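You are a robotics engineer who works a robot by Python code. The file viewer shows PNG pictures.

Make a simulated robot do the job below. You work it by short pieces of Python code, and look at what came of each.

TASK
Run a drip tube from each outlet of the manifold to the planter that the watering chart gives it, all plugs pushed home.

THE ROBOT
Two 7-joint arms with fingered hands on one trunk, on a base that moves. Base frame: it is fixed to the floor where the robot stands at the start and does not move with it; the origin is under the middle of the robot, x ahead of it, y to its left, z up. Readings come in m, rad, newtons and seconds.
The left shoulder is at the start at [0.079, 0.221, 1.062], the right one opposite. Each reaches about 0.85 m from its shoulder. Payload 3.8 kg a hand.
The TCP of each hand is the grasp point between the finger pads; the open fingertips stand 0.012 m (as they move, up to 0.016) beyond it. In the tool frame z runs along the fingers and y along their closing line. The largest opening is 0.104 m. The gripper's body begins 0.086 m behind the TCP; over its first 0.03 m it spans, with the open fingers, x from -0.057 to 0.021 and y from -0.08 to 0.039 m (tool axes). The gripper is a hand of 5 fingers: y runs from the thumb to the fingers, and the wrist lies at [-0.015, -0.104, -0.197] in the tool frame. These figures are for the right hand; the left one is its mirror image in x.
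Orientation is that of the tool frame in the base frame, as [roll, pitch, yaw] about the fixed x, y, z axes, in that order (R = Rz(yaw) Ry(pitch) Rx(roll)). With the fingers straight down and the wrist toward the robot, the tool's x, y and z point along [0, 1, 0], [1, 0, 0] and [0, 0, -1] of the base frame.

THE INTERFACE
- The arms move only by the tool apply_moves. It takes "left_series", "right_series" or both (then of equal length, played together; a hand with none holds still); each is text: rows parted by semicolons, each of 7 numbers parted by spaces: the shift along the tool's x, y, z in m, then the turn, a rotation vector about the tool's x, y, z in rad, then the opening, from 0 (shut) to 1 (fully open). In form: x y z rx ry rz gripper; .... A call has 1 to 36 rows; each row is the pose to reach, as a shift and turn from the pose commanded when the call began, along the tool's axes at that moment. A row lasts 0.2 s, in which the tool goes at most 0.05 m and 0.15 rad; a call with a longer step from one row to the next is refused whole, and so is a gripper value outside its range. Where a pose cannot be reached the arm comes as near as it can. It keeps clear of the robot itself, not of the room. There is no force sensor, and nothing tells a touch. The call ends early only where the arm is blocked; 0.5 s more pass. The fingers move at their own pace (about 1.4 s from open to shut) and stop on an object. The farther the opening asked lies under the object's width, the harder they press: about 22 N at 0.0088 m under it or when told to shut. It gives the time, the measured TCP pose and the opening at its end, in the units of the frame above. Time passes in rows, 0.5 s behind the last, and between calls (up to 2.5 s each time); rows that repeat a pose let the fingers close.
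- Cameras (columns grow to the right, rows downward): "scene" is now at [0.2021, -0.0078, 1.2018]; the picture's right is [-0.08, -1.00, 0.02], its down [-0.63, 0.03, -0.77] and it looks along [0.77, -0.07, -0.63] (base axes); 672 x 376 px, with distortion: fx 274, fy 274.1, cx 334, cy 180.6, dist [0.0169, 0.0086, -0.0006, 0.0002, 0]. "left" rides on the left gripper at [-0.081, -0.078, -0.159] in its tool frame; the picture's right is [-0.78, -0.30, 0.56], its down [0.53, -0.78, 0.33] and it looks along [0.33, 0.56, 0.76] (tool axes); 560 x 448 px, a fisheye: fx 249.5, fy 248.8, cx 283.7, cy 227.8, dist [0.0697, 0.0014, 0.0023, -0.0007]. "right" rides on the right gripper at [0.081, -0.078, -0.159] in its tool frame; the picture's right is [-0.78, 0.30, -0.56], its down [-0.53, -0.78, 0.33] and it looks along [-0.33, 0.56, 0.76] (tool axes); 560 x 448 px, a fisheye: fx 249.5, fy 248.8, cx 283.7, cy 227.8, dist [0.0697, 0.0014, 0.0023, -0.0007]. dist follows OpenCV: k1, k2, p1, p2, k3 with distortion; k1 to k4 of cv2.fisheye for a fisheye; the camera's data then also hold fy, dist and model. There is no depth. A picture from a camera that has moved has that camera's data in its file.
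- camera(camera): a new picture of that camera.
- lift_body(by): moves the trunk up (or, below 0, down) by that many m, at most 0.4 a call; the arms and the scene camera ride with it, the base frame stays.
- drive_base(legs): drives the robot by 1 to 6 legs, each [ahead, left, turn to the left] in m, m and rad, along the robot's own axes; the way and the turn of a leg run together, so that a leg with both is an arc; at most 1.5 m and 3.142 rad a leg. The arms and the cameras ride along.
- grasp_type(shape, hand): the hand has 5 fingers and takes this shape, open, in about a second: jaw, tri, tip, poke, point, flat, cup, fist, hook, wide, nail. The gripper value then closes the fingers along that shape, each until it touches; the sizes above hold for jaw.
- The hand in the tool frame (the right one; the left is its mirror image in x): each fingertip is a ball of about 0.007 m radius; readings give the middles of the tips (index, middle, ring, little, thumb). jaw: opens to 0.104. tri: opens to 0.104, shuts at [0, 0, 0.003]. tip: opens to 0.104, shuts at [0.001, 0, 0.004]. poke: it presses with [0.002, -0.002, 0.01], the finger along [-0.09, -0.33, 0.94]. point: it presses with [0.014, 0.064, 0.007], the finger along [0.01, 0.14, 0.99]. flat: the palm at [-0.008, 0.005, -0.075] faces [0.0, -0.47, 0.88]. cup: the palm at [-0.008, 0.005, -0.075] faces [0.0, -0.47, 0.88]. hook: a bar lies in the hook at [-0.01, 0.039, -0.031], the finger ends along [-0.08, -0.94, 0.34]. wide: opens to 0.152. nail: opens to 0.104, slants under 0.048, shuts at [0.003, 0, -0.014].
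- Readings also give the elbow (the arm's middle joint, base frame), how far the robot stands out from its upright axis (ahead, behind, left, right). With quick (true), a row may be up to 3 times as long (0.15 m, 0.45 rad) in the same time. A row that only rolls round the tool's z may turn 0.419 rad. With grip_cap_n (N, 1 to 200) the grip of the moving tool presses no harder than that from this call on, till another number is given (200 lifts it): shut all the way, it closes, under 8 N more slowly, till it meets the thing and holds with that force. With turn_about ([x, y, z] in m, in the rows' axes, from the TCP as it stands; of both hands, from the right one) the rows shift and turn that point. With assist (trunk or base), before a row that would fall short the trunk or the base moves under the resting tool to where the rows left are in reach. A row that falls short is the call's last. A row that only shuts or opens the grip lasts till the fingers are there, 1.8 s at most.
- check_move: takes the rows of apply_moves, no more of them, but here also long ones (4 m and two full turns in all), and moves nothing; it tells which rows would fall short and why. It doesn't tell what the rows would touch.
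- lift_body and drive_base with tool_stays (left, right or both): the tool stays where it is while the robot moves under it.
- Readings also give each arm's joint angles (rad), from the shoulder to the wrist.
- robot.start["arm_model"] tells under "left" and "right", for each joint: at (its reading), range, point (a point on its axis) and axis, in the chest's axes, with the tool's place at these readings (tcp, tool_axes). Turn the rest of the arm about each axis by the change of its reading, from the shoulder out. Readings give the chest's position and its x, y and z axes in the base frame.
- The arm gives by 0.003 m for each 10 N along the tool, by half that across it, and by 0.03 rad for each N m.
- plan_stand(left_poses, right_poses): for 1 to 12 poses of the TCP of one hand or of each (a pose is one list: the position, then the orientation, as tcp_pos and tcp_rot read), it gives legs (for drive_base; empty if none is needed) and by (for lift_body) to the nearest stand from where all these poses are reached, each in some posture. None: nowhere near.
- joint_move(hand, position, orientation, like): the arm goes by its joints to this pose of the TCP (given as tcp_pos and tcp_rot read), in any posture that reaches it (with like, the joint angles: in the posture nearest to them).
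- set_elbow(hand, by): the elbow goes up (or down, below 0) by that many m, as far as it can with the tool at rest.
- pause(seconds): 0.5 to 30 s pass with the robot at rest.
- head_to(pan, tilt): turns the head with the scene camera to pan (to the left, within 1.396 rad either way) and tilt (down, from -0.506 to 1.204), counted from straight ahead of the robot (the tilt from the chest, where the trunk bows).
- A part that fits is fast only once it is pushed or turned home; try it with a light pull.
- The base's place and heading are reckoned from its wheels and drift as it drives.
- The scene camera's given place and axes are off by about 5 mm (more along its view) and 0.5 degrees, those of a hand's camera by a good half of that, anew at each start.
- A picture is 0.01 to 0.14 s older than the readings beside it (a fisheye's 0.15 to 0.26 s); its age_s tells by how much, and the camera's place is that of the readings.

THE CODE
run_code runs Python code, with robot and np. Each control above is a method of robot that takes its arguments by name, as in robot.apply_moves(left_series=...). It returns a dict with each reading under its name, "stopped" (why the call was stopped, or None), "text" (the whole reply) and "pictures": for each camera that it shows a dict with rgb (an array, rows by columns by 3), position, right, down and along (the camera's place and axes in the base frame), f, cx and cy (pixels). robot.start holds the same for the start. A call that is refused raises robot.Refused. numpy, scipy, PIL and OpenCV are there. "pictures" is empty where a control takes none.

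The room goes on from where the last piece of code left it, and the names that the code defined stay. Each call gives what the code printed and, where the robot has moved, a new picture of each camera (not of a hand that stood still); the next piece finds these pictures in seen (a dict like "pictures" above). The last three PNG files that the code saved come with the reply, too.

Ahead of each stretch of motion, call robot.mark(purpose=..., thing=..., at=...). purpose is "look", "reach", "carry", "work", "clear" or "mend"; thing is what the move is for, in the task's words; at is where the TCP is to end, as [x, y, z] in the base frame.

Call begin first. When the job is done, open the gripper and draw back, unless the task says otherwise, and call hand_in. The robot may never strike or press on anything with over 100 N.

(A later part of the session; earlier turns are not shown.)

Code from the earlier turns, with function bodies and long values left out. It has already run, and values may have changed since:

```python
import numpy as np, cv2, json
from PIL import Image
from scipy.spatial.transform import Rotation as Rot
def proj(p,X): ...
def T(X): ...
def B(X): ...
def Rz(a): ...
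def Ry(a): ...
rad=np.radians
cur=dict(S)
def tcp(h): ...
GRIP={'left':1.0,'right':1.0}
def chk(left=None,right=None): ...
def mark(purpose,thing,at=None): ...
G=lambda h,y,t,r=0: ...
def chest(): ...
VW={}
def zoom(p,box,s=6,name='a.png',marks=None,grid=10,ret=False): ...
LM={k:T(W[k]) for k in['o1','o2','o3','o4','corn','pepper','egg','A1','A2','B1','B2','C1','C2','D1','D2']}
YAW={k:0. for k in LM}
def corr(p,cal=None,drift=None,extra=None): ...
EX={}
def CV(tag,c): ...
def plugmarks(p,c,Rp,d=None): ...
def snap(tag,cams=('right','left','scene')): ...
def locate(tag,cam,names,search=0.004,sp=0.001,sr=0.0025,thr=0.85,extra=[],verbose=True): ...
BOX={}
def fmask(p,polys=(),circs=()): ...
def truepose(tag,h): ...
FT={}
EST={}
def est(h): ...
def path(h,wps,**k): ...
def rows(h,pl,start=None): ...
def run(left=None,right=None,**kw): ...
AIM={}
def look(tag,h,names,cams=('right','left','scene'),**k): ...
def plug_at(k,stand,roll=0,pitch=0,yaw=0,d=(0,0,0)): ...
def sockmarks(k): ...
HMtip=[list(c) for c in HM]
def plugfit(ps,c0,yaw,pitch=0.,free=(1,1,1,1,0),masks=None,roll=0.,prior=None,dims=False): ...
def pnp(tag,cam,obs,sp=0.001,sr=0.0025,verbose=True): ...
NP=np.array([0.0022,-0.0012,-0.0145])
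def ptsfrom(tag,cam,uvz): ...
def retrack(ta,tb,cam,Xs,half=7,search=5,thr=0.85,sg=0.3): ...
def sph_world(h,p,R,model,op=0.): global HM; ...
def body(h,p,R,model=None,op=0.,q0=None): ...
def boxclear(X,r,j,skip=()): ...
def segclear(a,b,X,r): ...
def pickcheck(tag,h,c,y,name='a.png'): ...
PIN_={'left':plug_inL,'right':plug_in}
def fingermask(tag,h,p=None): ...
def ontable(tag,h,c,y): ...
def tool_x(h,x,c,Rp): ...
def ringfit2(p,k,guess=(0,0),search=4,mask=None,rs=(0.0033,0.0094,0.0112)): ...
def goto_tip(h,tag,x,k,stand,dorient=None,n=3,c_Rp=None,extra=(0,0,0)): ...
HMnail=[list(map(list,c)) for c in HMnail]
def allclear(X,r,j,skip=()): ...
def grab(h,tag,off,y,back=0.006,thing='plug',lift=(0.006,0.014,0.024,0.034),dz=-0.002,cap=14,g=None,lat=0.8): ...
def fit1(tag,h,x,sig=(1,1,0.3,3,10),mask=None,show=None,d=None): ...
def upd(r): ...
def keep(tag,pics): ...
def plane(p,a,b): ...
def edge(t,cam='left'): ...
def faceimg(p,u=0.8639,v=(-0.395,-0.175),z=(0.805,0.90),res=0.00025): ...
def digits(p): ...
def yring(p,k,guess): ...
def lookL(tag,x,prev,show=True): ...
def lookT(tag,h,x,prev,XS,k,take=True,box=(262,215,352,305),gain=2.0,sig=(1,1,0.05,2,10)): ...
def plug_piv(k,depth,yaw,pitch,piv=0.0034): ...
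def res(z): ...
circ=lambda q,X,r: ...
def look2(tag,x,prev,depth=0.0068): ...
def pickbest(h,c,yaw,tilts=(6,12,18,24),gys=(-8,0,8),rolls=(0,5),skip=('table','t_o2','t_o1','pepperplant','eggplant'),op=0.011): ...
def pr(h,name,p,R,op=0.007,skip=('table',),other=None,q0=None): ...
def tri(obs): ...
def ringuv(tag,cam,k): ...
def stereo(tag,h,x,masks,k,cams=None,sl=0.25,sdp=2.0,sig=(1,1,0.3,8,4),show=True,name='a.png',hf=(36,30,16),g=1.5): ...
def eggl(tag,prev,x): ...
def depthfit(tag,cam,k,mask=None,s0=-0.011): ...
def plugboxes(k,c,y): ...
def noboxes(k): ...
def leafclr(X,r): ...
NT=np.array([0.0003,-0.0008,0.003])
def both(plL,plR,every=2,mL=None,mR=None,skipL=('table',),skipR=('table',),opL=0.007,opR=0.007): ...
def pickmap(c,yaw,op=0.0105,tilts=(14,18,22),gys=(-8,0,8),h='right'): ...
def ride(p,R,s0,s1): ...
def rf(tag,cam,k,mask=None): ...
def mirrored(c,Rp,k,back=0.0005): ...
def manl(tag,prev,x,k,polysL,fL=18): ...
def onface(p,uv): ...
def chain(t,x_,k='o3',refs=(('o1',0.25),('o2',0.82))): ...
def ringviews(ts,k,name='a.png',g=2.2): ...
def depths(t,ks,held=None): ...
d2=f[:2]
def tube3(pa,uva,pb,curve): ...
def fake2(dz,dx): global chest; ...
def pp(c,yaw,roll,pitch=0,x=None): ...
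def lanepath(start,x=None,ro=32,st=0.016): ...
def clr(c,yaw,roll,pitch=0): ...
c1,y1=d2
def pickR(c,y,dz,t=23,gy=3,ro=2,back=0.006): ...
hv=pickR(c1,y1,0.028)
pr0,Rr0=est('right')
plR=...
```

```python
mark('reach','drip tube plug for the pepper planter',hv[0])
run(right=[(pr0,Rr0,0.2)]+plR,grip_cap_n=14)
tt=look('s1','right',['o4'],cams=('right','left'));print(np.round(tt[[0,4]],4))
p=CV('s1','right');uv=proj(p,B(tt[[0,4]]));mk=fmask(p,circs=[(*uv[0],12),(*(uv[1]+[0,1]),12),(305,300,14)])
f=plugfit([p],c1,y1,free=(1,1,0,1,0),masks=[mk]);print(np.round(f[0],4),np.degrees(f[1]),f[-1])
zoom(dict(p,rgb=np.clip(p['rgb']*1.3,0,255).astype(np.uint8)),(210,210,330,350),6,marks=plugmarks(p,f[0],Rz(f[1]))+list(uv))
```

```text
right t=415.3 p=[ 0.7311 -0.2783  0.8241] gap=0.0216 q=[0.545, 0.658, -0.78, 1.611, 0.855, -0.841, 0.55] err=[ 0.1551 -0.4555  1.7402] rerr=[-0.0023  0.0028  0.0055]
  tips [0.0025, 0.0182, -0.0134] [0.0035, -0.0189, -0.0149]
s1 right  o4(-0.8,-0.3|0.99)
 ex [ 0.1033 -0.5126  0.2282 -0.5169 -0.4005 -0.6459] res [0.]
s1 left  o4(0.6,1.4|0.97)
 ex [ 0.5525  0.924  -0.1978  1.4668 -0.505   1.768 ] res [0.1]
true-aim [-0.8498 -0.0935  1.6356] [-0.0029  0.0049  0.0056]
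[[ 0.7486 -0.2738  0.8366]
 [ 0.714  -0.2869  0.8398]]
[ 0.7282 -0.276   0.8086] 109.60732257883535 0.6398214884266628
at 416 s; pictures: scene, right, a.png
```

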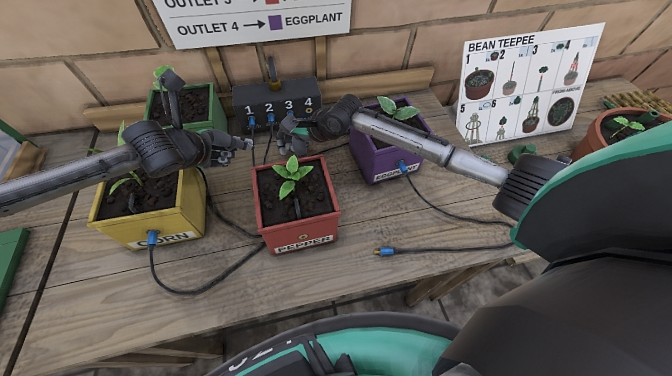

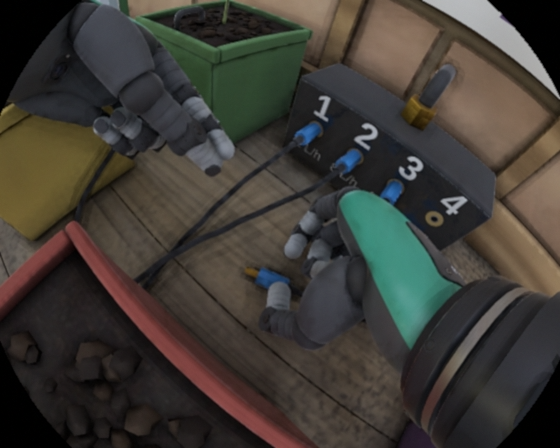

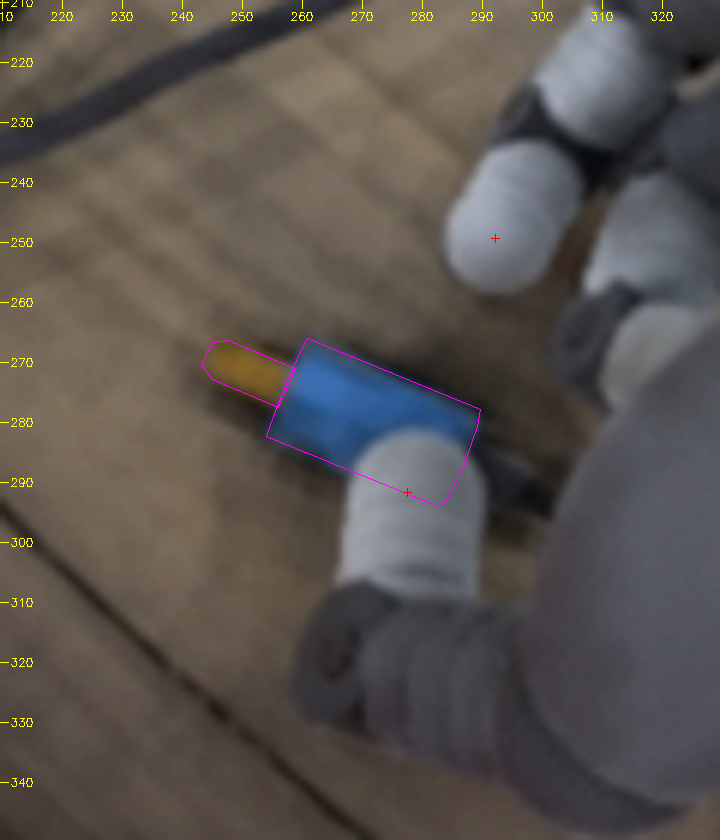

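```python
c1,y1=f[:2]
pk=pickR(c1+Rz(y1)@[0,0.002,0],y1,0.0015,gy=1,ro=1,back=0.008);print(allclear(*sph_world('right',*pk,HMnail,0.0095),skip=('table','pepperplant','eggplant'))[:2])
mark('reach','drip tube plug for the pepper planter',pk[0])
run(right=path('right',[(pk[0]+[0,0,0.012],pk[1],0.22),(pk[0],pk[1],0.22)],n=3,smooth=0.005))
c1,y1,off=pickcheck('s2','right',c1,y1)
locate('s2','right',['o4']);TPt=truepose('s2','right');tt=TPt[0]+FT['s2']['right']@TPt[1].T
f=plugfit([CV('s2','right')],c1,y1,free=(1,1,0,1,0),masks=[fingermask('s2','right')]);off=Rz(y1).T@(tt[[0,4]].mean(0)-f[0]);print(np.round(off*1000,1),tt[[0,4],2])
```

```text
[(0.01, 'pepperrim', 'wrist'), (0.0144, 't_o2', 'index')]
right t=417.5 p=[ 0.7294 -0.2793  0.7954] gap=0.0216 q=[0.503, 0.639, -0.789, 1.557, 0.826, -0.752, 0.529] err=[ 0.7913  1.1903 -0.4743] rerr=[ 0.0064 -0.0009  0.0023]
  tips [0.0025, 0.0182, -0.0134] [0.0035, -0.0189, -0.0149]
plug moved [-0.1654  0.295   0.    ] yaw 108.27922766011558 pinch-plug (along,left,up) [-6.7 -0.2  1. ] tips z [0.8084 0.8107]
s2 right  o4(-1.0,0.1|0.99)
 ex [ 0.221  -0.3803  0.4685 -0.353  -0.7953 -0.4758] res [0.]
[-5.4  0.5  0.4] [0.8079 0.8102]
at 418 s; pictures: scene, right, a.png
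```

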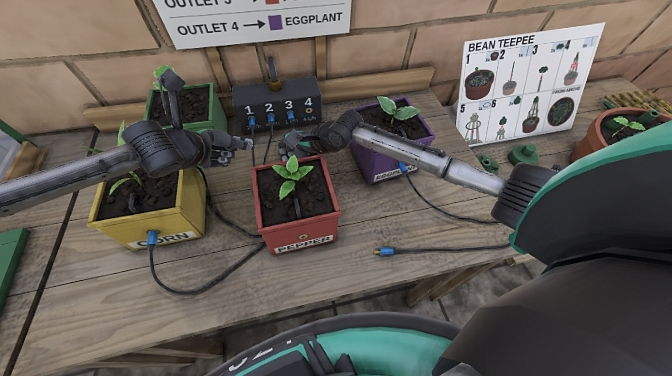

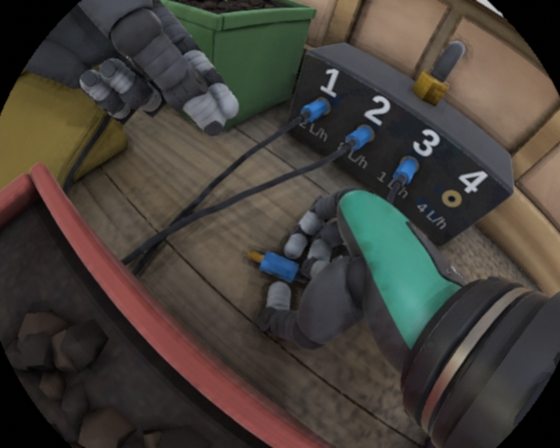

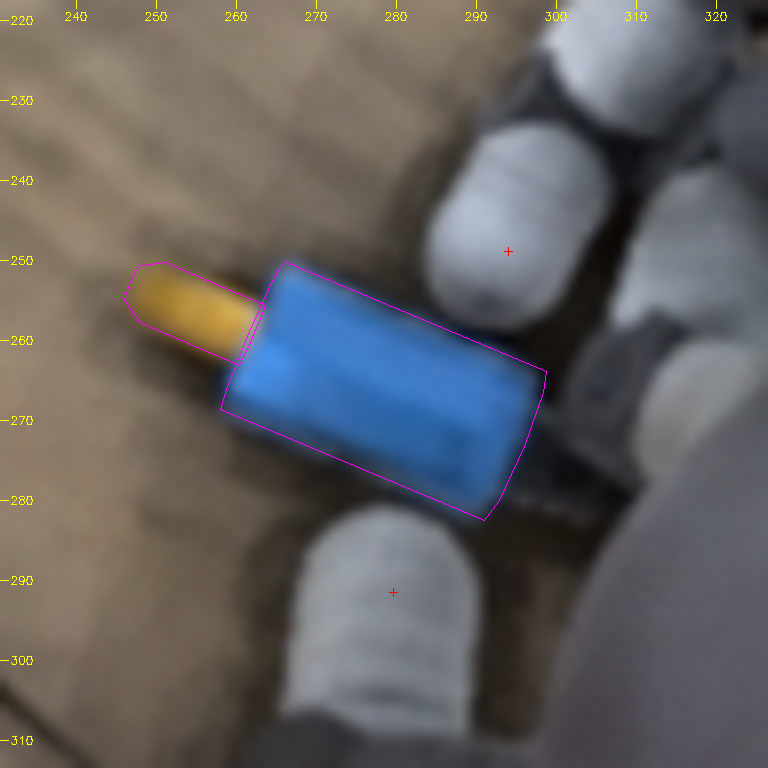

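```python
grab('right','s3',off,y1,back=0.006,thing='drip tube plug for the pepper planter',dz=-0.0006,lift=(0.005,0.011),lat=0.5)
for t in('s3g','s3l'): locate(t,'right',['o4'])
xg=ontable('s3g','right',c1,y1);print('on table',np.round(xg,1))
xP,cst=fit1('s3l','right',xg,show='a.png');print('lifted',np.round(xP,1),cst,cur['right_finger_gap'])
if 0.005<cur['right_finger_gap']<0.011 and abs(xP[0]-6)<2.5:
    mark('carry','drip tube plug for the pepper planter',tcp('right')[0]+[0,0,0.1])
    r=upd(robot.lift_body(by=0.10));EST.clear();AIM.clear()
    snap('s4');FT['s4']={x:np.array(cur[x+'_fingertips']) for x in('left','right')}
    print(chest(),cur['trunk travel left (down, up)']);print([np.round(tcp(h)[0],4) for h in('left','right')])
    for c in('right','left','scene'): locate('s4',c,['o4','pepper'],search=0.008)
    xP,cst=fit1('s4','right',xP,show='a.png');print('raised',np.round(xP,1),cst)
```

```text
right t=420.0 p=[ 0.7308 -0.2801  0.7942] gap=0.0088 q=[0.504, 0.637, -0.789, 1.553, 0.827, -0.752, 0.525] err=[ 1.7194  0.9055 -1.0743] rerr=[0.0057 0.0008 0.0001]
  tips [0.0032, 0.0102, -0.0141] [0.0033, -0.0124, -0.0162]
right t=421.2 p=[ 0.7311 -0.2803  0.8065] gap=0.0082 q=[0.51, 0.651, -0.78, 1.585, 0.829, -0.777, 0.541] err=[1.9754 0.6515 0.2257] rerr=[0.0057 0.0008 0.0001]
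  tips [0.0032, 0.0102, -0.0141] [0.0024, -0.0132, -0.0149]
s3g right  o4(0.5,0.1|0.99)
 ex [-0.0711  0.2845 -0.1776  0.241   0.2921  0.3688] res [0.]
s3l right  o4(0.1,-0.1|0.99)
 ex [-0.0466  0.0271 -0.0791  0.0332  0.1449  0.03  ] res [0.]
on table [  5.8  -0.5   0.1 -23.3   0.5]
lifted [  5.5  -0.5   0.  -18.1  -3.7] 39.79955917723748 0.0082
(array([ 0.1763, -0.275 ,  1.3405]), array([[ 0.9835, -0.1809,  0.007 ],
       [ 0.1809,  0.9835,  0.0012],
       [-0.0071,  0.0001,  1.    ]])) [-0.41, 0.046]
[array([ 0.7374, -0.2052,  0.9999]), array([ 0.7312, -0.2812,  0.9035])]
s4 right 
s4 left  o4(1.1,0.5|0.92)
 ex [-0.145   0.7297 -0.4841  2.1016  0.9074  0.7121] res [0.1]
s4 scene 
raised [  5.3  -0.9   0.2 -19.8  -1. ] 48.52298872040386
at 425 s; pictures: scene, right, left, a.png
```

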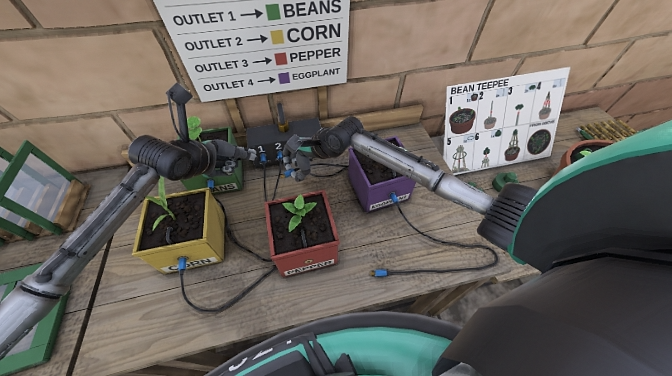

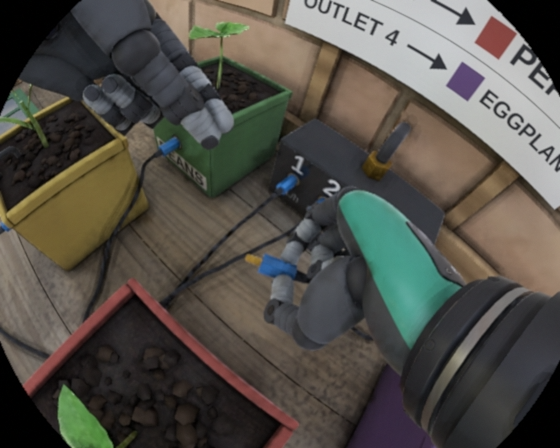

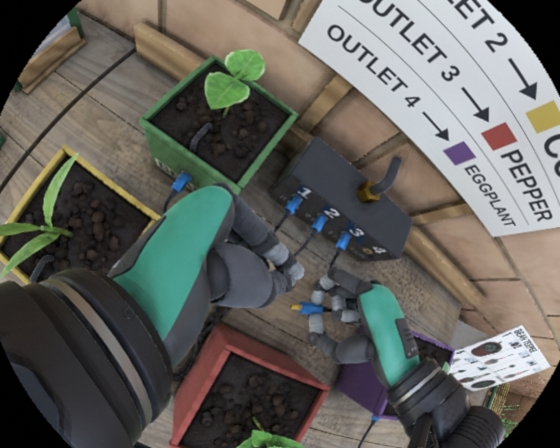

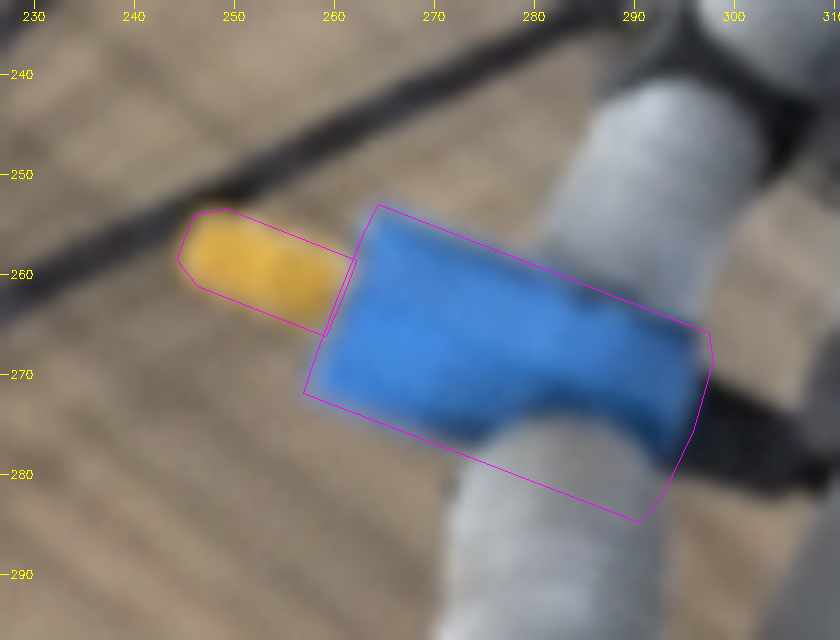

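```python
xP_=xP.copy();xP_[3]=-21.5;xP_[4]=-2.5
EST['right']=truepose('s4','right');EST['left']=truepose('s4','left')
RO=32
Rf=tool_x('right',xP_,*plug_at('pepper',0.016,roll=RO))
W=[pp((0.718,-0.335,0.915),118,1,6,x=xP_),pp((0.69,-0.37,0.915),125,0,10,x=xP_),pp((0.655,-0.39,0.915),125,0,10,x=xP_),pp((0.60,-0.396,0.915),120,0,10,x=xP_),pp((0.545,-0.40,0.895),96,6,5,x=xP_),pp((0.485,-0.385,0.872),60,16,0,x=xP_),pp((0.46,-0.33,0.863),26,26,0,x=xP_),Rf]
plR=path('right',[(*w,0) for w in W],vmax=0.026,wmax=0.115,smooth=0.012);print(len(plR))
RB=[body('right',*tool_x('right',xP_,*plug_at('pepper',s,roll=RO)),None,0.001,[-0.3,0.2,-0.7,2.1,-0.3,-1.7,2.6]) for s in(0.016,0.0,-0.014)]
for duv,g in(((0.06,0.05),(-130,22,25)),((0.06,0.05),(-125,28,25)),((0.06,0.05),(-120,28,20)),((0.05,0.05),(-120,34,25)),((0.07,0.05),(-115,34,28))):
    R=G('left',*g);P=LM['pepper']+Rz(YAW['pepper'])@[duv[0],duv[1],0];P[2]=0.927;p=P-R@NT;X,r,j,q,e=body('left',p,R,HMtip,-0.005);C=p+R@[-0.081,-0.078,-0.159];i=np.argmin(X[:,2]-r);d=LM['pepper']-C;m=j>1
    print(duv,g,np.round(q,1),'leaf',leafclr(X,r),'low',np.round(X[i]-LM['pepper'],3),'%.4f'%(X[i,2]-r[i]),'gap %.3f'%min((np.linalg.norm(X[:,None]-o[0][None],axis=2)-r[:,None]-o[1]).min() for o in RB),np.round(C,3),'face %d st %d'%(np.degrees(np.arcsin(d[0]/np.linalg.norm(d))),np.degrees(np.arctan2(-d[1],-d[2]))),'vis %.3f'%segclear(LM['pepper']-[0.012,0,0],C,RB[1][0],RB[1][1]),boxclear(X[m],r[m],j[m],skip=('pepperplant',)))
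```

```text
29
(0.06, 0.05) (-130, 22, 25) [ 1.   0.8 -1.8  1.8  0.7  0.1  0.7] leaf 0.009 low [0.054 0.055 0.064] 0.9176 gap 0.074 [ 0.45  -0.151  1.058] face 14 st 34 vis 0.008 (0.0194, 'pepperrim', 'ring')
(0.06, 0.05) (-125, 28, 25) [ 1.   0.8 -1.8  1.8  0.7  0.1  0.8] leaf 0.012 low [0.054 0.054 0.064] 0.9176 gap 0.073 [ 0.454 -0.146  1.059] face 13 st 35 vis 0.009 (0.0168, 'pepperrim', 'ring')
(0.06, 0.05) (-120, 28, 20) [ 0.9  0.8 -1.6  1.8  0.7 -0.1  0.7] leaf 0.012 low [0.053 0.054 0.064] 0.9182 gap 0.065 [ 0.457 -0.163  1.071] face 12 st 30 vis 0.010 (0.0167, 'pepperrim', 'ring')
(0.05, 0.05) (-120, 34, 25) [ 0.9  0.8 -1.7  1.8  0.6  0.2  0.9] leaf 0.018 low [0.044 0.054 0.064] 0.9176 gap 0.065 [ 0.447 -0.141  1.057] face 15 st 36 vis 0.008 (0.0145, 'pepperrim', 'ring')
(0.07, 0.05) (-115, 34, 28) [ 0.7  0.8 -1.5  1.7  0.4  0.1  1. ] leaf 0.016 low [0.063 0.054 0.063] 0.9173 gap 0.077 [ 0.453 -0.148  1.049] face 14 st 36 vis 0.008 (0.0159, 'pepperrim', 'middle')
at 425 s; pictures: none, as the robot has not moved
```

```python
RLp=G('left',-122,28,22);P=LM['pepper']+Rz(YAW['pepper'])@[0.055,0.052,0];P[2]=0.919;Lp=(P-RLp@NT,RLp)
plL=path('left',[(np.array([0.655,-0.185,1.0]),G('left',-85,40,-4),0),(Lp[0]+[0.005,0.018,0.055],Lp[1],0),(Lp[0]+[0,0,0.013],Lp[1],0)],n=len(plR)-3)
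plL+=[(Lp[0]+[0,0,z],Lp[1],0) for z in(0.007,0.003,0)]
both(plL,plR,every=2,mL=HMtip,opL=-0.005,opR=0.001)
chk(left=plL,right=plR+[])
print(robot.check_move(right_series=rows('right',plR[::2]+[(*tool_x('right',xP_,*plug_at('pepper',-0.018,roll=RO)),0)]))['text'][:200])
```

```text
0 L [ 0.732 -0.204  1.001] e0.000 (0.0735, 'cornrim', 'little') 0.118 | R [ 0.728 -0.287  0.903] e0.000 [ 0.4  0.6 -0.6  1.5  0.8 -0.8  0.4] (0.0383, 'pepperrim', 'thumb') 0.083 gap 0.073
2 L [ 0.72  -0.201  1.001] e0.000 (0.0675, 'cornplant', 'palm') 0.11 | R [ 0.722 -0.332  0.901] e0.000 [ 0.4  0.7 -0.6  1.6  0.8 -0.8  0.3] (0.032, 'pepperrim', 'thumb') 0.075 gap 0.11
4 L [ 0.706 -0.198  1.   ] e0.000 (0.0603, 'cornplant', 'palm') 0.1 | R [ 0.694 -0.373  0.902] e0.000 [ 0.3  0.8 -0.6  1.7  0.9 -0.8  0.2] (0.0303, 'eggrim', 'little') 0.049 gap 0.141
6 L [ 0.692 -0.194  1.   ] e0.000 (0.0544, 'cornplant', 'palm') 0.092 | R [ 0.649 -0.394  0.902] e0.000 [ 0.1  1.  -0.6  1.9  0.9 -0.7  0.3] (0.0153, 'eggrim', 'little') 0.05 gap 0.166
8 L [ 0.678 -0.191  1.   ] e0.000 (0.0497, 'cornplant', 'palm') 0.083 | R [ 0.601 -0.4    0.9  ] e0.000 [-0.1  1.  -0.5  2.1  0.7 -0.7  0.5] (0.0104, 'eggrim', 'little') 0.064 gap 0.183
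10 L [ 0.664 -0.188  1.   ] e0.000 (0.0469, 'cornplant', 'palm') 0.076 | R [ 0.572 -0.402  0.89 ] e0.000 [-0.3  1.  -0.4  2.1  0.4 -0.8  0.8] (0.0233, 'eggrim', 'little') 0.066 gap 0.201
12 L [ 0.649 -0.188  0.998] e0.000 (0.0473, 'cornplant', 'palm') 0.068 | R [ 0.544 -0.403  0.88 ] e0.000 [-0.4  0.8 -0.3  2.2  0.3 -0.9  1. ] (0.0445, 'pepperrim', 'index') 0.077 gap 0.216
14 L [ 0.634 -0.192  0.994] e0.000 (0.0502, 'cornplant', 'palm') 0.057 | R [ 0.522 -0.398  0.872] e0.000 [-0.5  0.7 -0.3  2.2  0.1 -1.   1.2] (0.0399, 'pepper', 'thumb') 0.09 gap 0.201
16 L [ 0.619 -0.197  0.99 ] e0.000 (0.0539, 'cornplant', 'palm') 0.049 | R [ 0.5   -0.392  0.864] e0.000 [-0.6  0.6 -0.3  2.3 -0.  -1.   1.4] (0.0404, 'pepper', 'thumb') 0.106 gap 0.189
18 L [ 0.604 -0.202  0.986] e0.000 (0.0501, 'pepperrim', 'thumb') 0.041 | R [ 0.48  -0.383  0.857] e0.000 [-0.7  0.4 -0.3  2.3 -0.2 -1.1  1.5] (0.0423, 'pepper', 'index') 0.103 gap 0.18
20 L [ 0.588 -0.207  0.981] e0.000 (0.0441, 'pepperrim', 'thumb') 0.035 | R [ 0.47  -0.361  0.854] e0.000 [-0.7  0.3 -0.3  2.2 -0.3 -1.2  1.7] (0.0359, 'pepper', 'index') 0.093 gap 0.159
22 L [ 0.575 -0.215  0.969] e0.000 (0.0307, 'pepperrim', 'thumb') 0.029 | R [ 0.461 -0.339  0.851] e0.000 [-0.7  0.1 -0.4  2.2 -0.4 -1.3  1.8] (0.0373, 'pepper', 'index') 0.086 gap 0.139
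24 L [ 0.568 -0.229  0.94 ] e0.000 (0.002, 'pepperrim', 'thumb') 0.016 | R [ 0.458 -0.317  0.849] e0.000 [-0.7 -0.  -0.4  2.2 -0.5 -1.3  2. ] (0.0413, 'pepper', 'index') 0.079 gap 0.121
26 L [ 0.567 -0.231  0.929] e0.000 (-0.0091, 'pepperrim', 'thumb') 0.015 | R [ 0.465 -0.293  0.849] e0.000 [-0.7 -0.2 -0.4  2.1 -0.6 -1.3  2.2] (0.0426, 'pepper', 'index') 0.072 gap 0.096
28 L [ 0.567 -0.231  0.922] e0.000 (-0.0141, 'pepper', 'thumb') 0.017 | R [ 0.468 -0.28   0.849] e0.000 [-0.6 -0.2 -0.4  2.1 -0.7 -1.3  2.3] (0.0413, 'pepper', 'thumb') 0.069 gap 0.079
every row is in reach
left fingertips at the last pose, as now bent (base frame): [[0.605, -0.117, 0.921], [0.6, -0.079, 0.957], [0.604, -0.062, 0.954], [0.607, -0.049, 0.955], [0.607, -0.108, 0.917]]
right fingertips at the last pose, as now bent (base frame): [[0.517, -0.198, 0.857], [0.493, -0.212, 0.896], [0.476, -0.213, 0.897], [0.462, -0.214, 0.9], [0.513, -0.179, 0.871]]
every row is in reach
right fingertips at the last pose, as now bent (base frame): [[0.551, -0.191, 0.857], [0.526, -0.205, 0.896], [0.509, -0.206, 0.897], [0.496, -0.207, 0.9], [0.547, -0.172, 0.871]
at 427 s; pictures: scene
```

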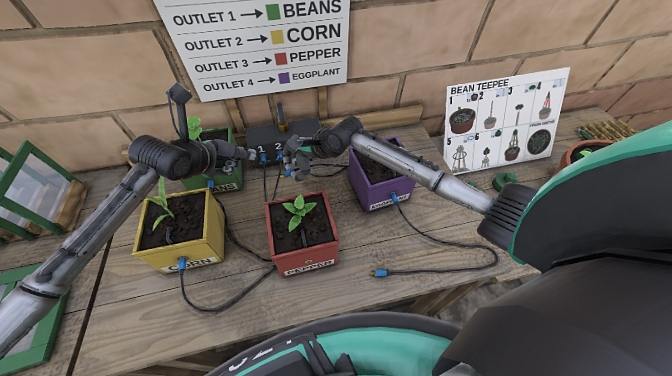

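```python
W1=[pp((0.718,-0.335,0.915),118,1,6,x=xP_),pp((0.69,-0.37,0.915),125,0,10,x=xP_),pp((0.655,-0.388,0.916),125,0,10,x=xP_),pp((0.60,-0.393,0.916),122,0,10,x=xP_),pp((0.55,-0.398,0.90),100,5,6,x=xP_)]
plR=path('right',[(*w,0) for w in W1],vmax=0.024,wmax=0.11,smooth=0.012)
plL=path('left',[(np.array([0.645,-0.187,0.997]),G('left',-89,39,-1),0)],n=len(plR))
mark('carry','drip tube plug to the pepper planter',Rf[0])
run(left=plL,right=plR)
snap('s5');FT['s5']={x:np.array(cur[x+'_fingertips']) for x in('left','right')};EX[('s5','right')]=np.zeros(6)
xP,cst=fit1('s5','right',xP);print(np.round(xP,1),cst)
Image.fromarray(zoom(VW['s5']['scene'],(230,110,480,310),6,ret=True)).save('a.png')
```

```text
left t=430.7 p=[ 0.6475 -0.1867  0.9988] gap=0.0001 q=[0.667, 0.763, -1.08, 1.868, 0.82, -0.677, 1.08] err=[2.4929 0.2928 1.8   ] rerr=[0.0033 0.0065 0.0052]
  tips [-0.0017, 0.0001, 0.0028] [0.0085, -0.0028, 0.002]
right t=430.7 p=[ 0.5548 -0.4024  0.8879] gap=0.0081 q=[-0.394, 0.864, -0.305, 2.19, 0.335, -0.866, 0.92] err=[2.9404 0.0018 1.8634] rerr=[ 0.0059 -0.0038 -0.0038]
  tips [0.0041, 0.0105, -0.0134] [0.0034, -0.0129, -0.0158]
[  5.6  -0.8   0.3 -19.1  -1.1] 41.00613294746364
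at 432 s; pictures: scene, right, left, a.png
```

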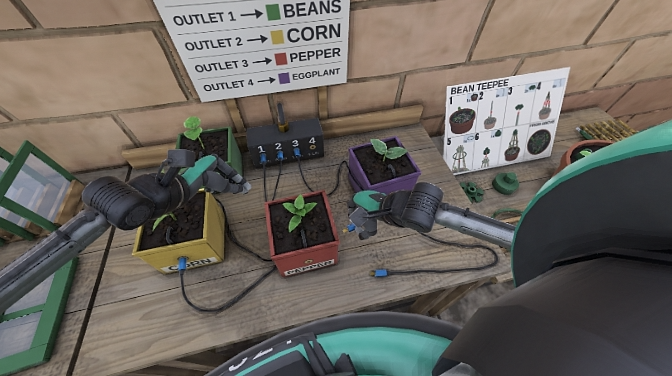

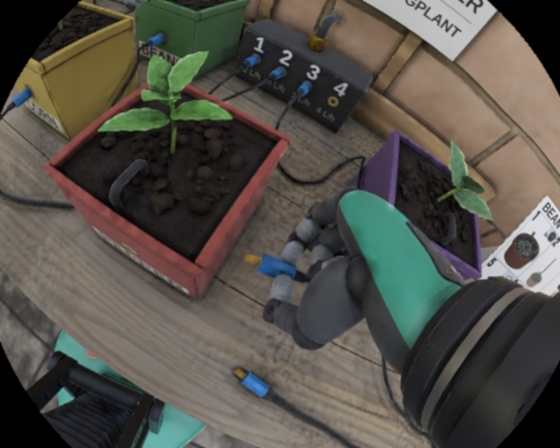

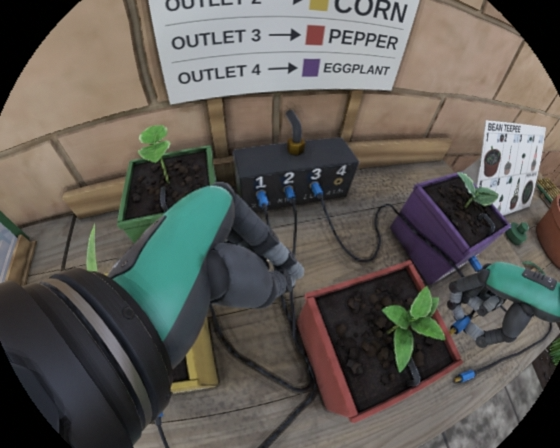

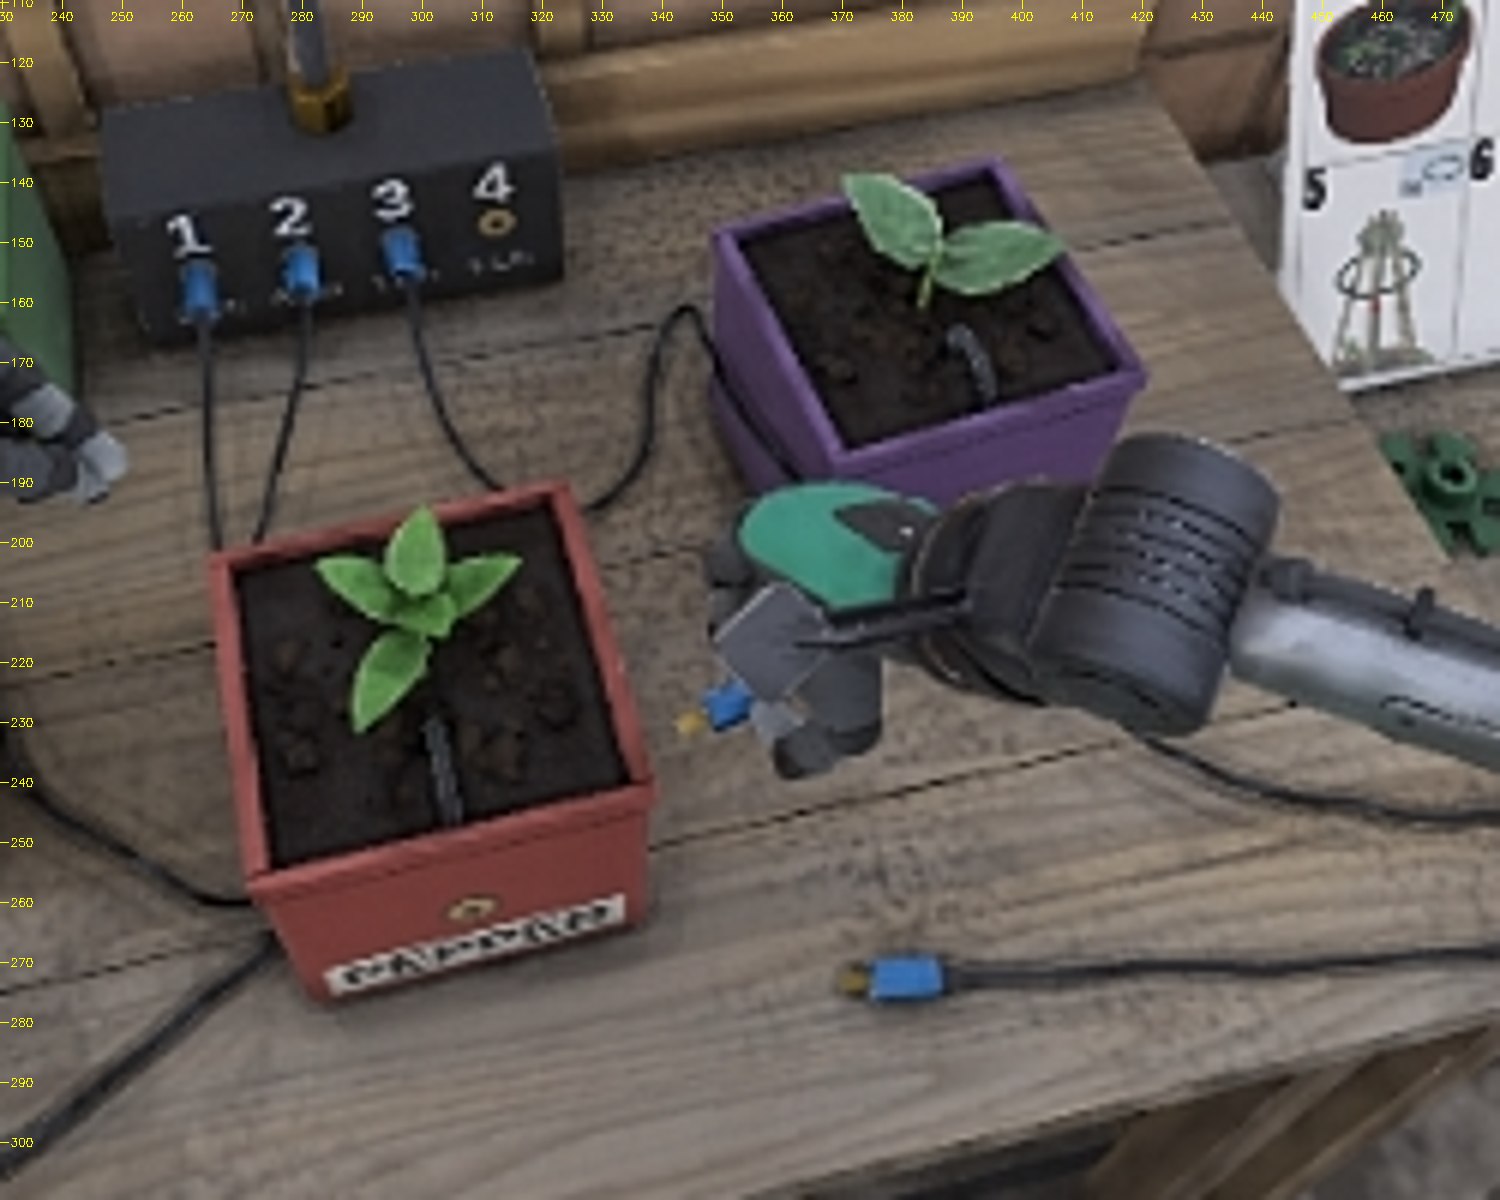

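```python
xP_=xP.copy();xP_[3]=-21;xP_[4]=-2.5;xP_[2]=1.2
Rf=tool_x('right',xP_,*plug_at('pepper',0.016,roll=RO));EST.pop('right');EST.pop('left')
W2=[pp((0.485,-0.385,0.874),60,16,0,x=xP_),pp((0.46,-0.33,0.864),26,26,0,x=xP_),Rf]
plR=path('right',[(*w,0) for w in W2],vmax=0.024,wmax=0.115,smooth=0.015)
GRIP['left']=0.06
plL=path('left',[(Lp[0]+[0.005,0.018,0.055],Lp[1],0.06),(Lp[0]+[0,0,0.013],Lp[1],0.06)],n=len(plR)-3)
plL+=[(Lp[0]+[0,0,z],Lp[1],0.06) for z in(0.007,0.003,0)]
run(left=plL,right=plR)
snap('s6');FT['s6']={x:np.array(cur[x+'_fingertips']) for x in('left','right')}
ims=[]
for cam in('right','left'):
    p=corr(VW['s6'][cam]);u=np.round(proj(p,B(LM['pepper']-[0.015,0,0]))).astype(int)
    ims.append(zoom(dict(p,rgb=np.clip(p['rgb']*1.5,0,255).astype(np.uint8)),(u[0]-40,u[1]-40,u[0]+40,u[1]+40),11,ret=True,marks=sockmarks('pepper')(p)))
Image.fromarray(np.hstack(ims)).save('a.png')
```

```text
left t=438.5 p=[ 0.5682 -0.2303  0.93  ] gap=0.0007 q=[1.014, 0.805, -1.815, 1.801, 1.408, 0.07, 0.082] err=[1.1115 0.4707 8.1138] rerr=[-0.0054 -0.0091 -0.0001]
  tips [-0.0016, 0.0081, 0.0048] [-0.0018, -0.0081, 0.0018]
right t=438.5 p=[ 0.4649 -0.2823  0.8497] gap=0.0080 q=[-0.412, 0.143, -0.642, 2.061, -0.417, -1.553, 2.599] err=[-2.9258 -1.8105  0.2034] rerr=[-0.0066  0.0058  0.0061]
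  tips [0.0041, 0.0105, -0.0134] [0.0034, -0.0129, -0.0158]
at 438 s; pictures: scene, right, left, a.png
```

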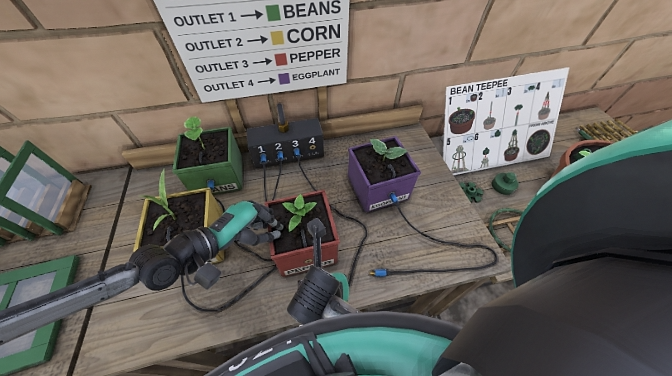

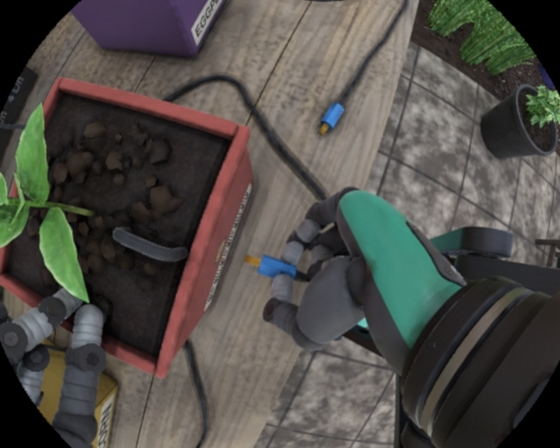

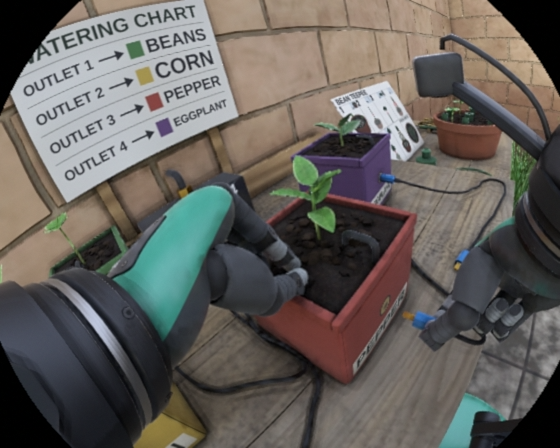

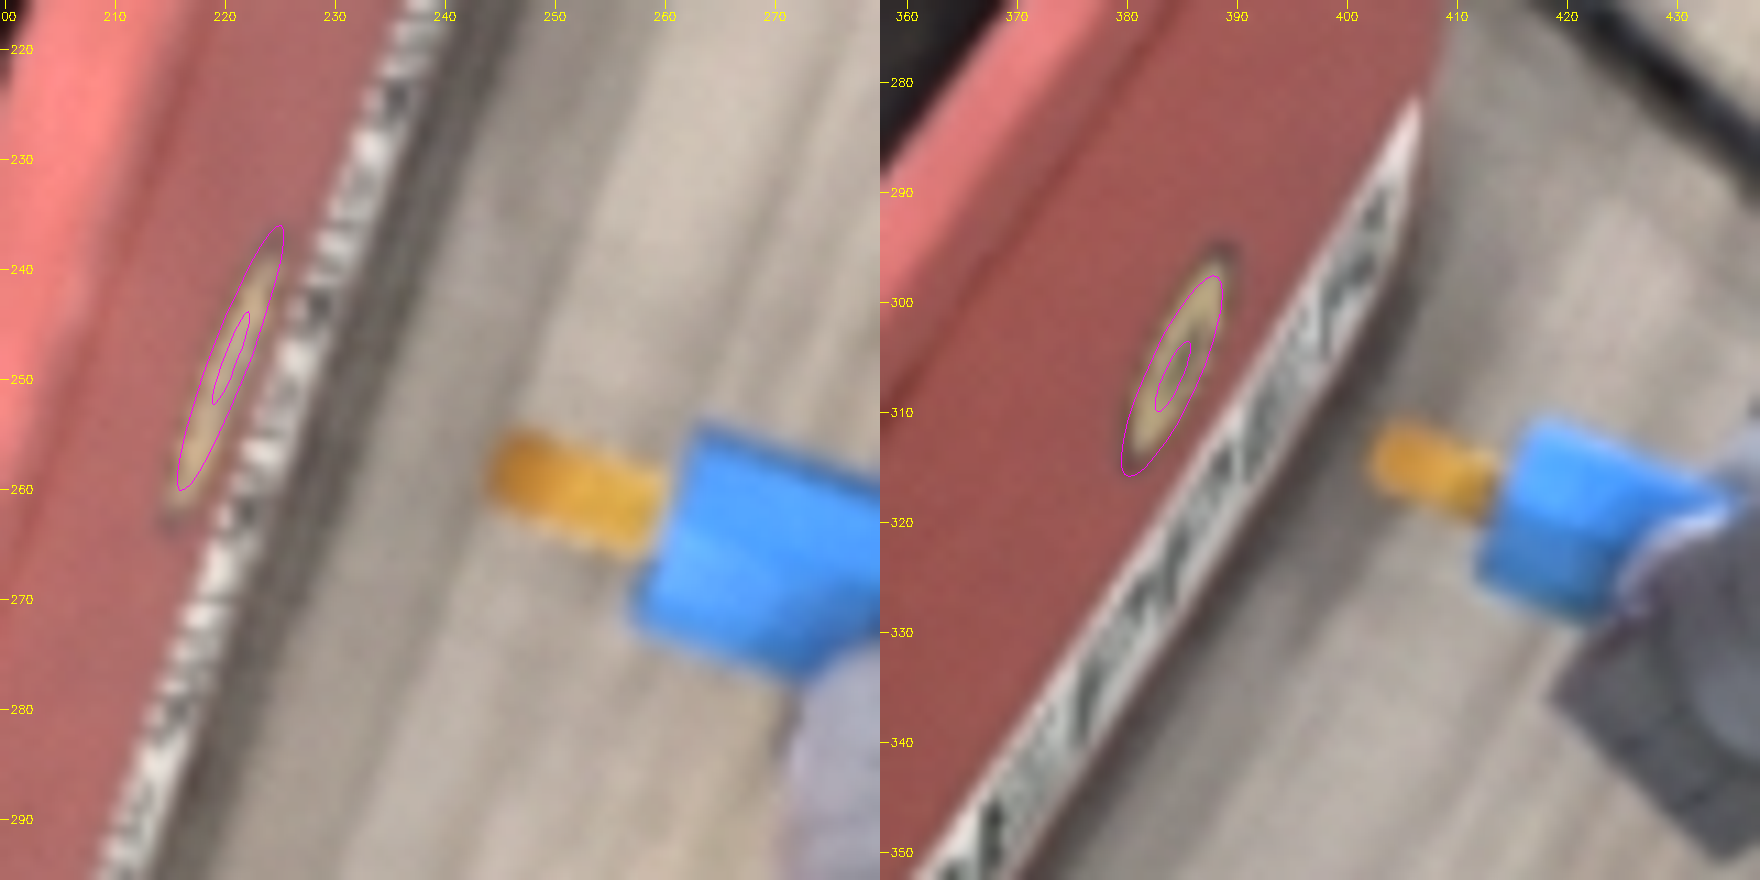

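```python
k='pepper'
def ringch(tag,cam,k,ch,mask=None):
    p=corr(VW[tag][cam],extra=np.zeros(6));f_=p['rgb'].astype(float);q=dict(p,rgb=np.dstack([ch(f_)+60]*3));f=ringfit2(q,k,guess=np.zeros(2),search=3,mask=mask);print(cam,'ch',np.round(f[0],2),round(f[1],2));return f[0]
gb=lambda f:f[...,1]-f[...,2]
for cam in('left','right'):
    a=ringuv('s6',cam,k);b=ringch('s6',cam,k,gb);pnp('s6',cam,[(k,(a+b)/2,0.2)])
mR=fingermask('s6','right');mL=fmask(CV('s6','left'),polys=[[(424,324),(427,320),(434,317),(433,312),(450,305),(460,350),(417,340),(421,331)]])
x5,out=stereo('s6','right',xP,[mR,mL],k)
```

```text
left [384.83 305.06] [384.82 305.05] 0.89
left ch [384.75 304.93] 0.93
s6 left ex [-0.4312  0.8811 -0.6576  2.1586  0.1851  0.6732] res [[-0.0, 0.1]]
right [219.85 250.46] [219.77 250.43] 0.82
right ch [219.71 250.48] 0.91
s6 right ex [ 0.4376 -1.639   0.0328 -0.7521 -0.0429 -0.1422] res [[0.0, -0.0]]
s6 x [  5.6  -1.    0.3 -22.7  -1.5] d [ 0.2  0.3 -1.7] tip [-18.5  -1.2  -2.1] ypr [ 0.4  2.3 31.6] cost 51
at 438 s; pictures: a.png
```

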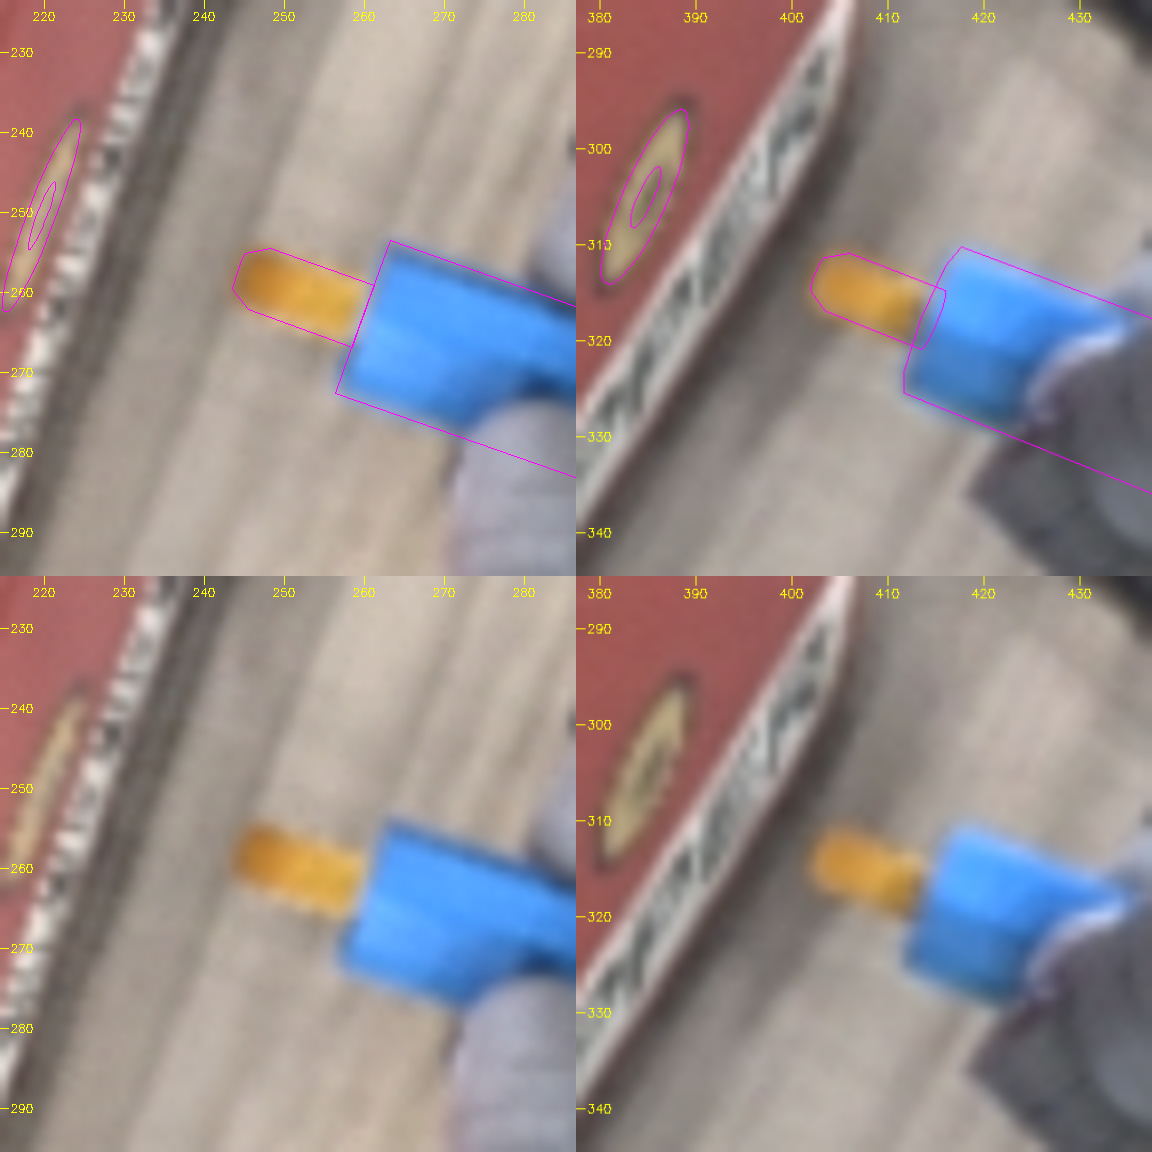

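```python
pl=goto_tip('right','s6',x5,k,0.003,dorient=(0,-1.8),n=4,c_Rp=out)
mark('carry','drip tube plug to the pepper planter',pl[-1][0])
run(right=pl)
XS=ptsfrom('s6','right',[((246,130),0.925),((162,373),0.925),((58,80),0.925),((163,203),0.916),((95,131),0.916),((182,254),0.925),((122,235),0.935),((333,115),0.81),((192,53),0.803)])
XL=ptsfrom('s6','left',[((413,216),0.925),((338,321),0.925),((350,378),0.803),((404,287),0.82),((345,236),0.935),((387,178),0.862)])
def plook(tag,prev,x,k,L0,nS=None):
    snap(tag);FT[tag]={a:np.array(cur[a+'_fingertips']) for a in('left','right')}
    pnp(tag,'right',retrack(prev,tag,'right',XS[:nS],half=6,thr=0.75),sp=0.002,sr=0.004)
    pnp(tag,'left',retrack(L0,tag,'left',XL[:5],half=6,thr=0.75),sp=0.002,sr=0.004)
    ims=[]
    for cam in('right','left'):
        p=CV(tag,cam);u=np.round(proj(p,B(LM[k]-[0.01,0,0]))).astype(int)
        ims.append(zoom(dict(p,rgb=np.clip(p['rgb']*1.5,0,255).astype(np.uint8)),(u[0]-36,u[1]-36,u[0]+36,u[1]+36),12,ret=True))
    Image.fromarray(np.hstack(ims)).save('b.png')
    x,cst=fit1(tag,'right',x);c,Rp=PIN_['right'](truepose(tag,'right'),x)
    print('x',np.round(x,1),'own tip',np.round(Rz(YAW[k]).T@(c+0.025*Rp[:,0]-LM[k])*1000,1),np.round(np.degrees(Rot.from_matrix(Rz(YAW[k]).T@Rp).as_euler('ZYX')),1))
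    return x
x6=plook('s7','s6',x5,k,'s6')
def shiftmask(m,d): return cv2.warpAffine(m.astype(np.uint8),np.array([[1,0,d[0]],[0,1,d[1]]],float),m.shape[::-1],borderValue=1)>0
c,Rp=PIN_['right'](truepose('s7','right'),x6);dpx=proj(CV('s7','left'),B(c+[0,0,-0.0017]))-proj(CV('s6','left'),B(out[0]));mL7=shiftmask(mL,np.round(dpx))
x6,out7=stereo('s7','right',x6,[fingermask('s7','right'),mL7],k)
p=CV('s7','right');f_=p['rgb'].astype(float);yy,xx=np.mgrid[:448,:560];u0=proj(p,B(LM[k]));print(u0,ringfit2(dict(p,rgb=np.dstack([gb(f_)+60]*3)),k,guess=np.zeros(2),search=2,mask=(xx-u0[0]-2.5+(yy-u0[1])*0.33)<0))
```

```text
right t=440.9 p=[ 0.4824 -0.2802  0.8511] gap=0.0080 q=[-0.382, 0.14, -0.635, 2.037, -0.422, -1.527, 2.601] err=[1.3737 0.3064 0.5417] rerr=[ 0.0042 -0.0054  0.0005]
  tips [0.0041, 0.0105, -0.0134] [0.0034, -0.0129, -0.0158]
lost [ 0.5147 -0.3531  0.925 ] 0.43
lost [ 0.5121 -0.2189  0.925 ] 0.51
s7 right ex [-0.1182  0.1497 -0.9945 -2.5775  1.1622  0.7652] res [[0.1, 0.6], [-1.7, 0.7], [-0.3, -0.4], [0.9, -0.2], [0.1, -0.2], [-0.1, -0.0], [0.5, -0.3]]
s7 left ex [ 1.007   0.1038  0.2958 -1.7899 -1.2852 -2.334 ] res [[-0.0, 0.2], [-0.3, 0.2], [0.2, -0.2], [0.1, -0.1], [0.1, -0.0]]
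x [  5.7  -1.    0.4 -20.4  -2.3] own tip [-2.1 -0.8  2.2] [-0.1 -2.2 31.6]
s7 x [  5.7  -1.    0.3 -21.4  -1.9] d [ 0.6  0.3 -1.2] tip [-1.5 -0.4  0.5] ypr [ 0.1 -1.1 31.6] cost 84
[241.6038 256.9058] (array([241.7238, 257.4758]), np.float64(0.7261181111683919))
at 441 s; pictures: scene, right, b.png, a.png
```

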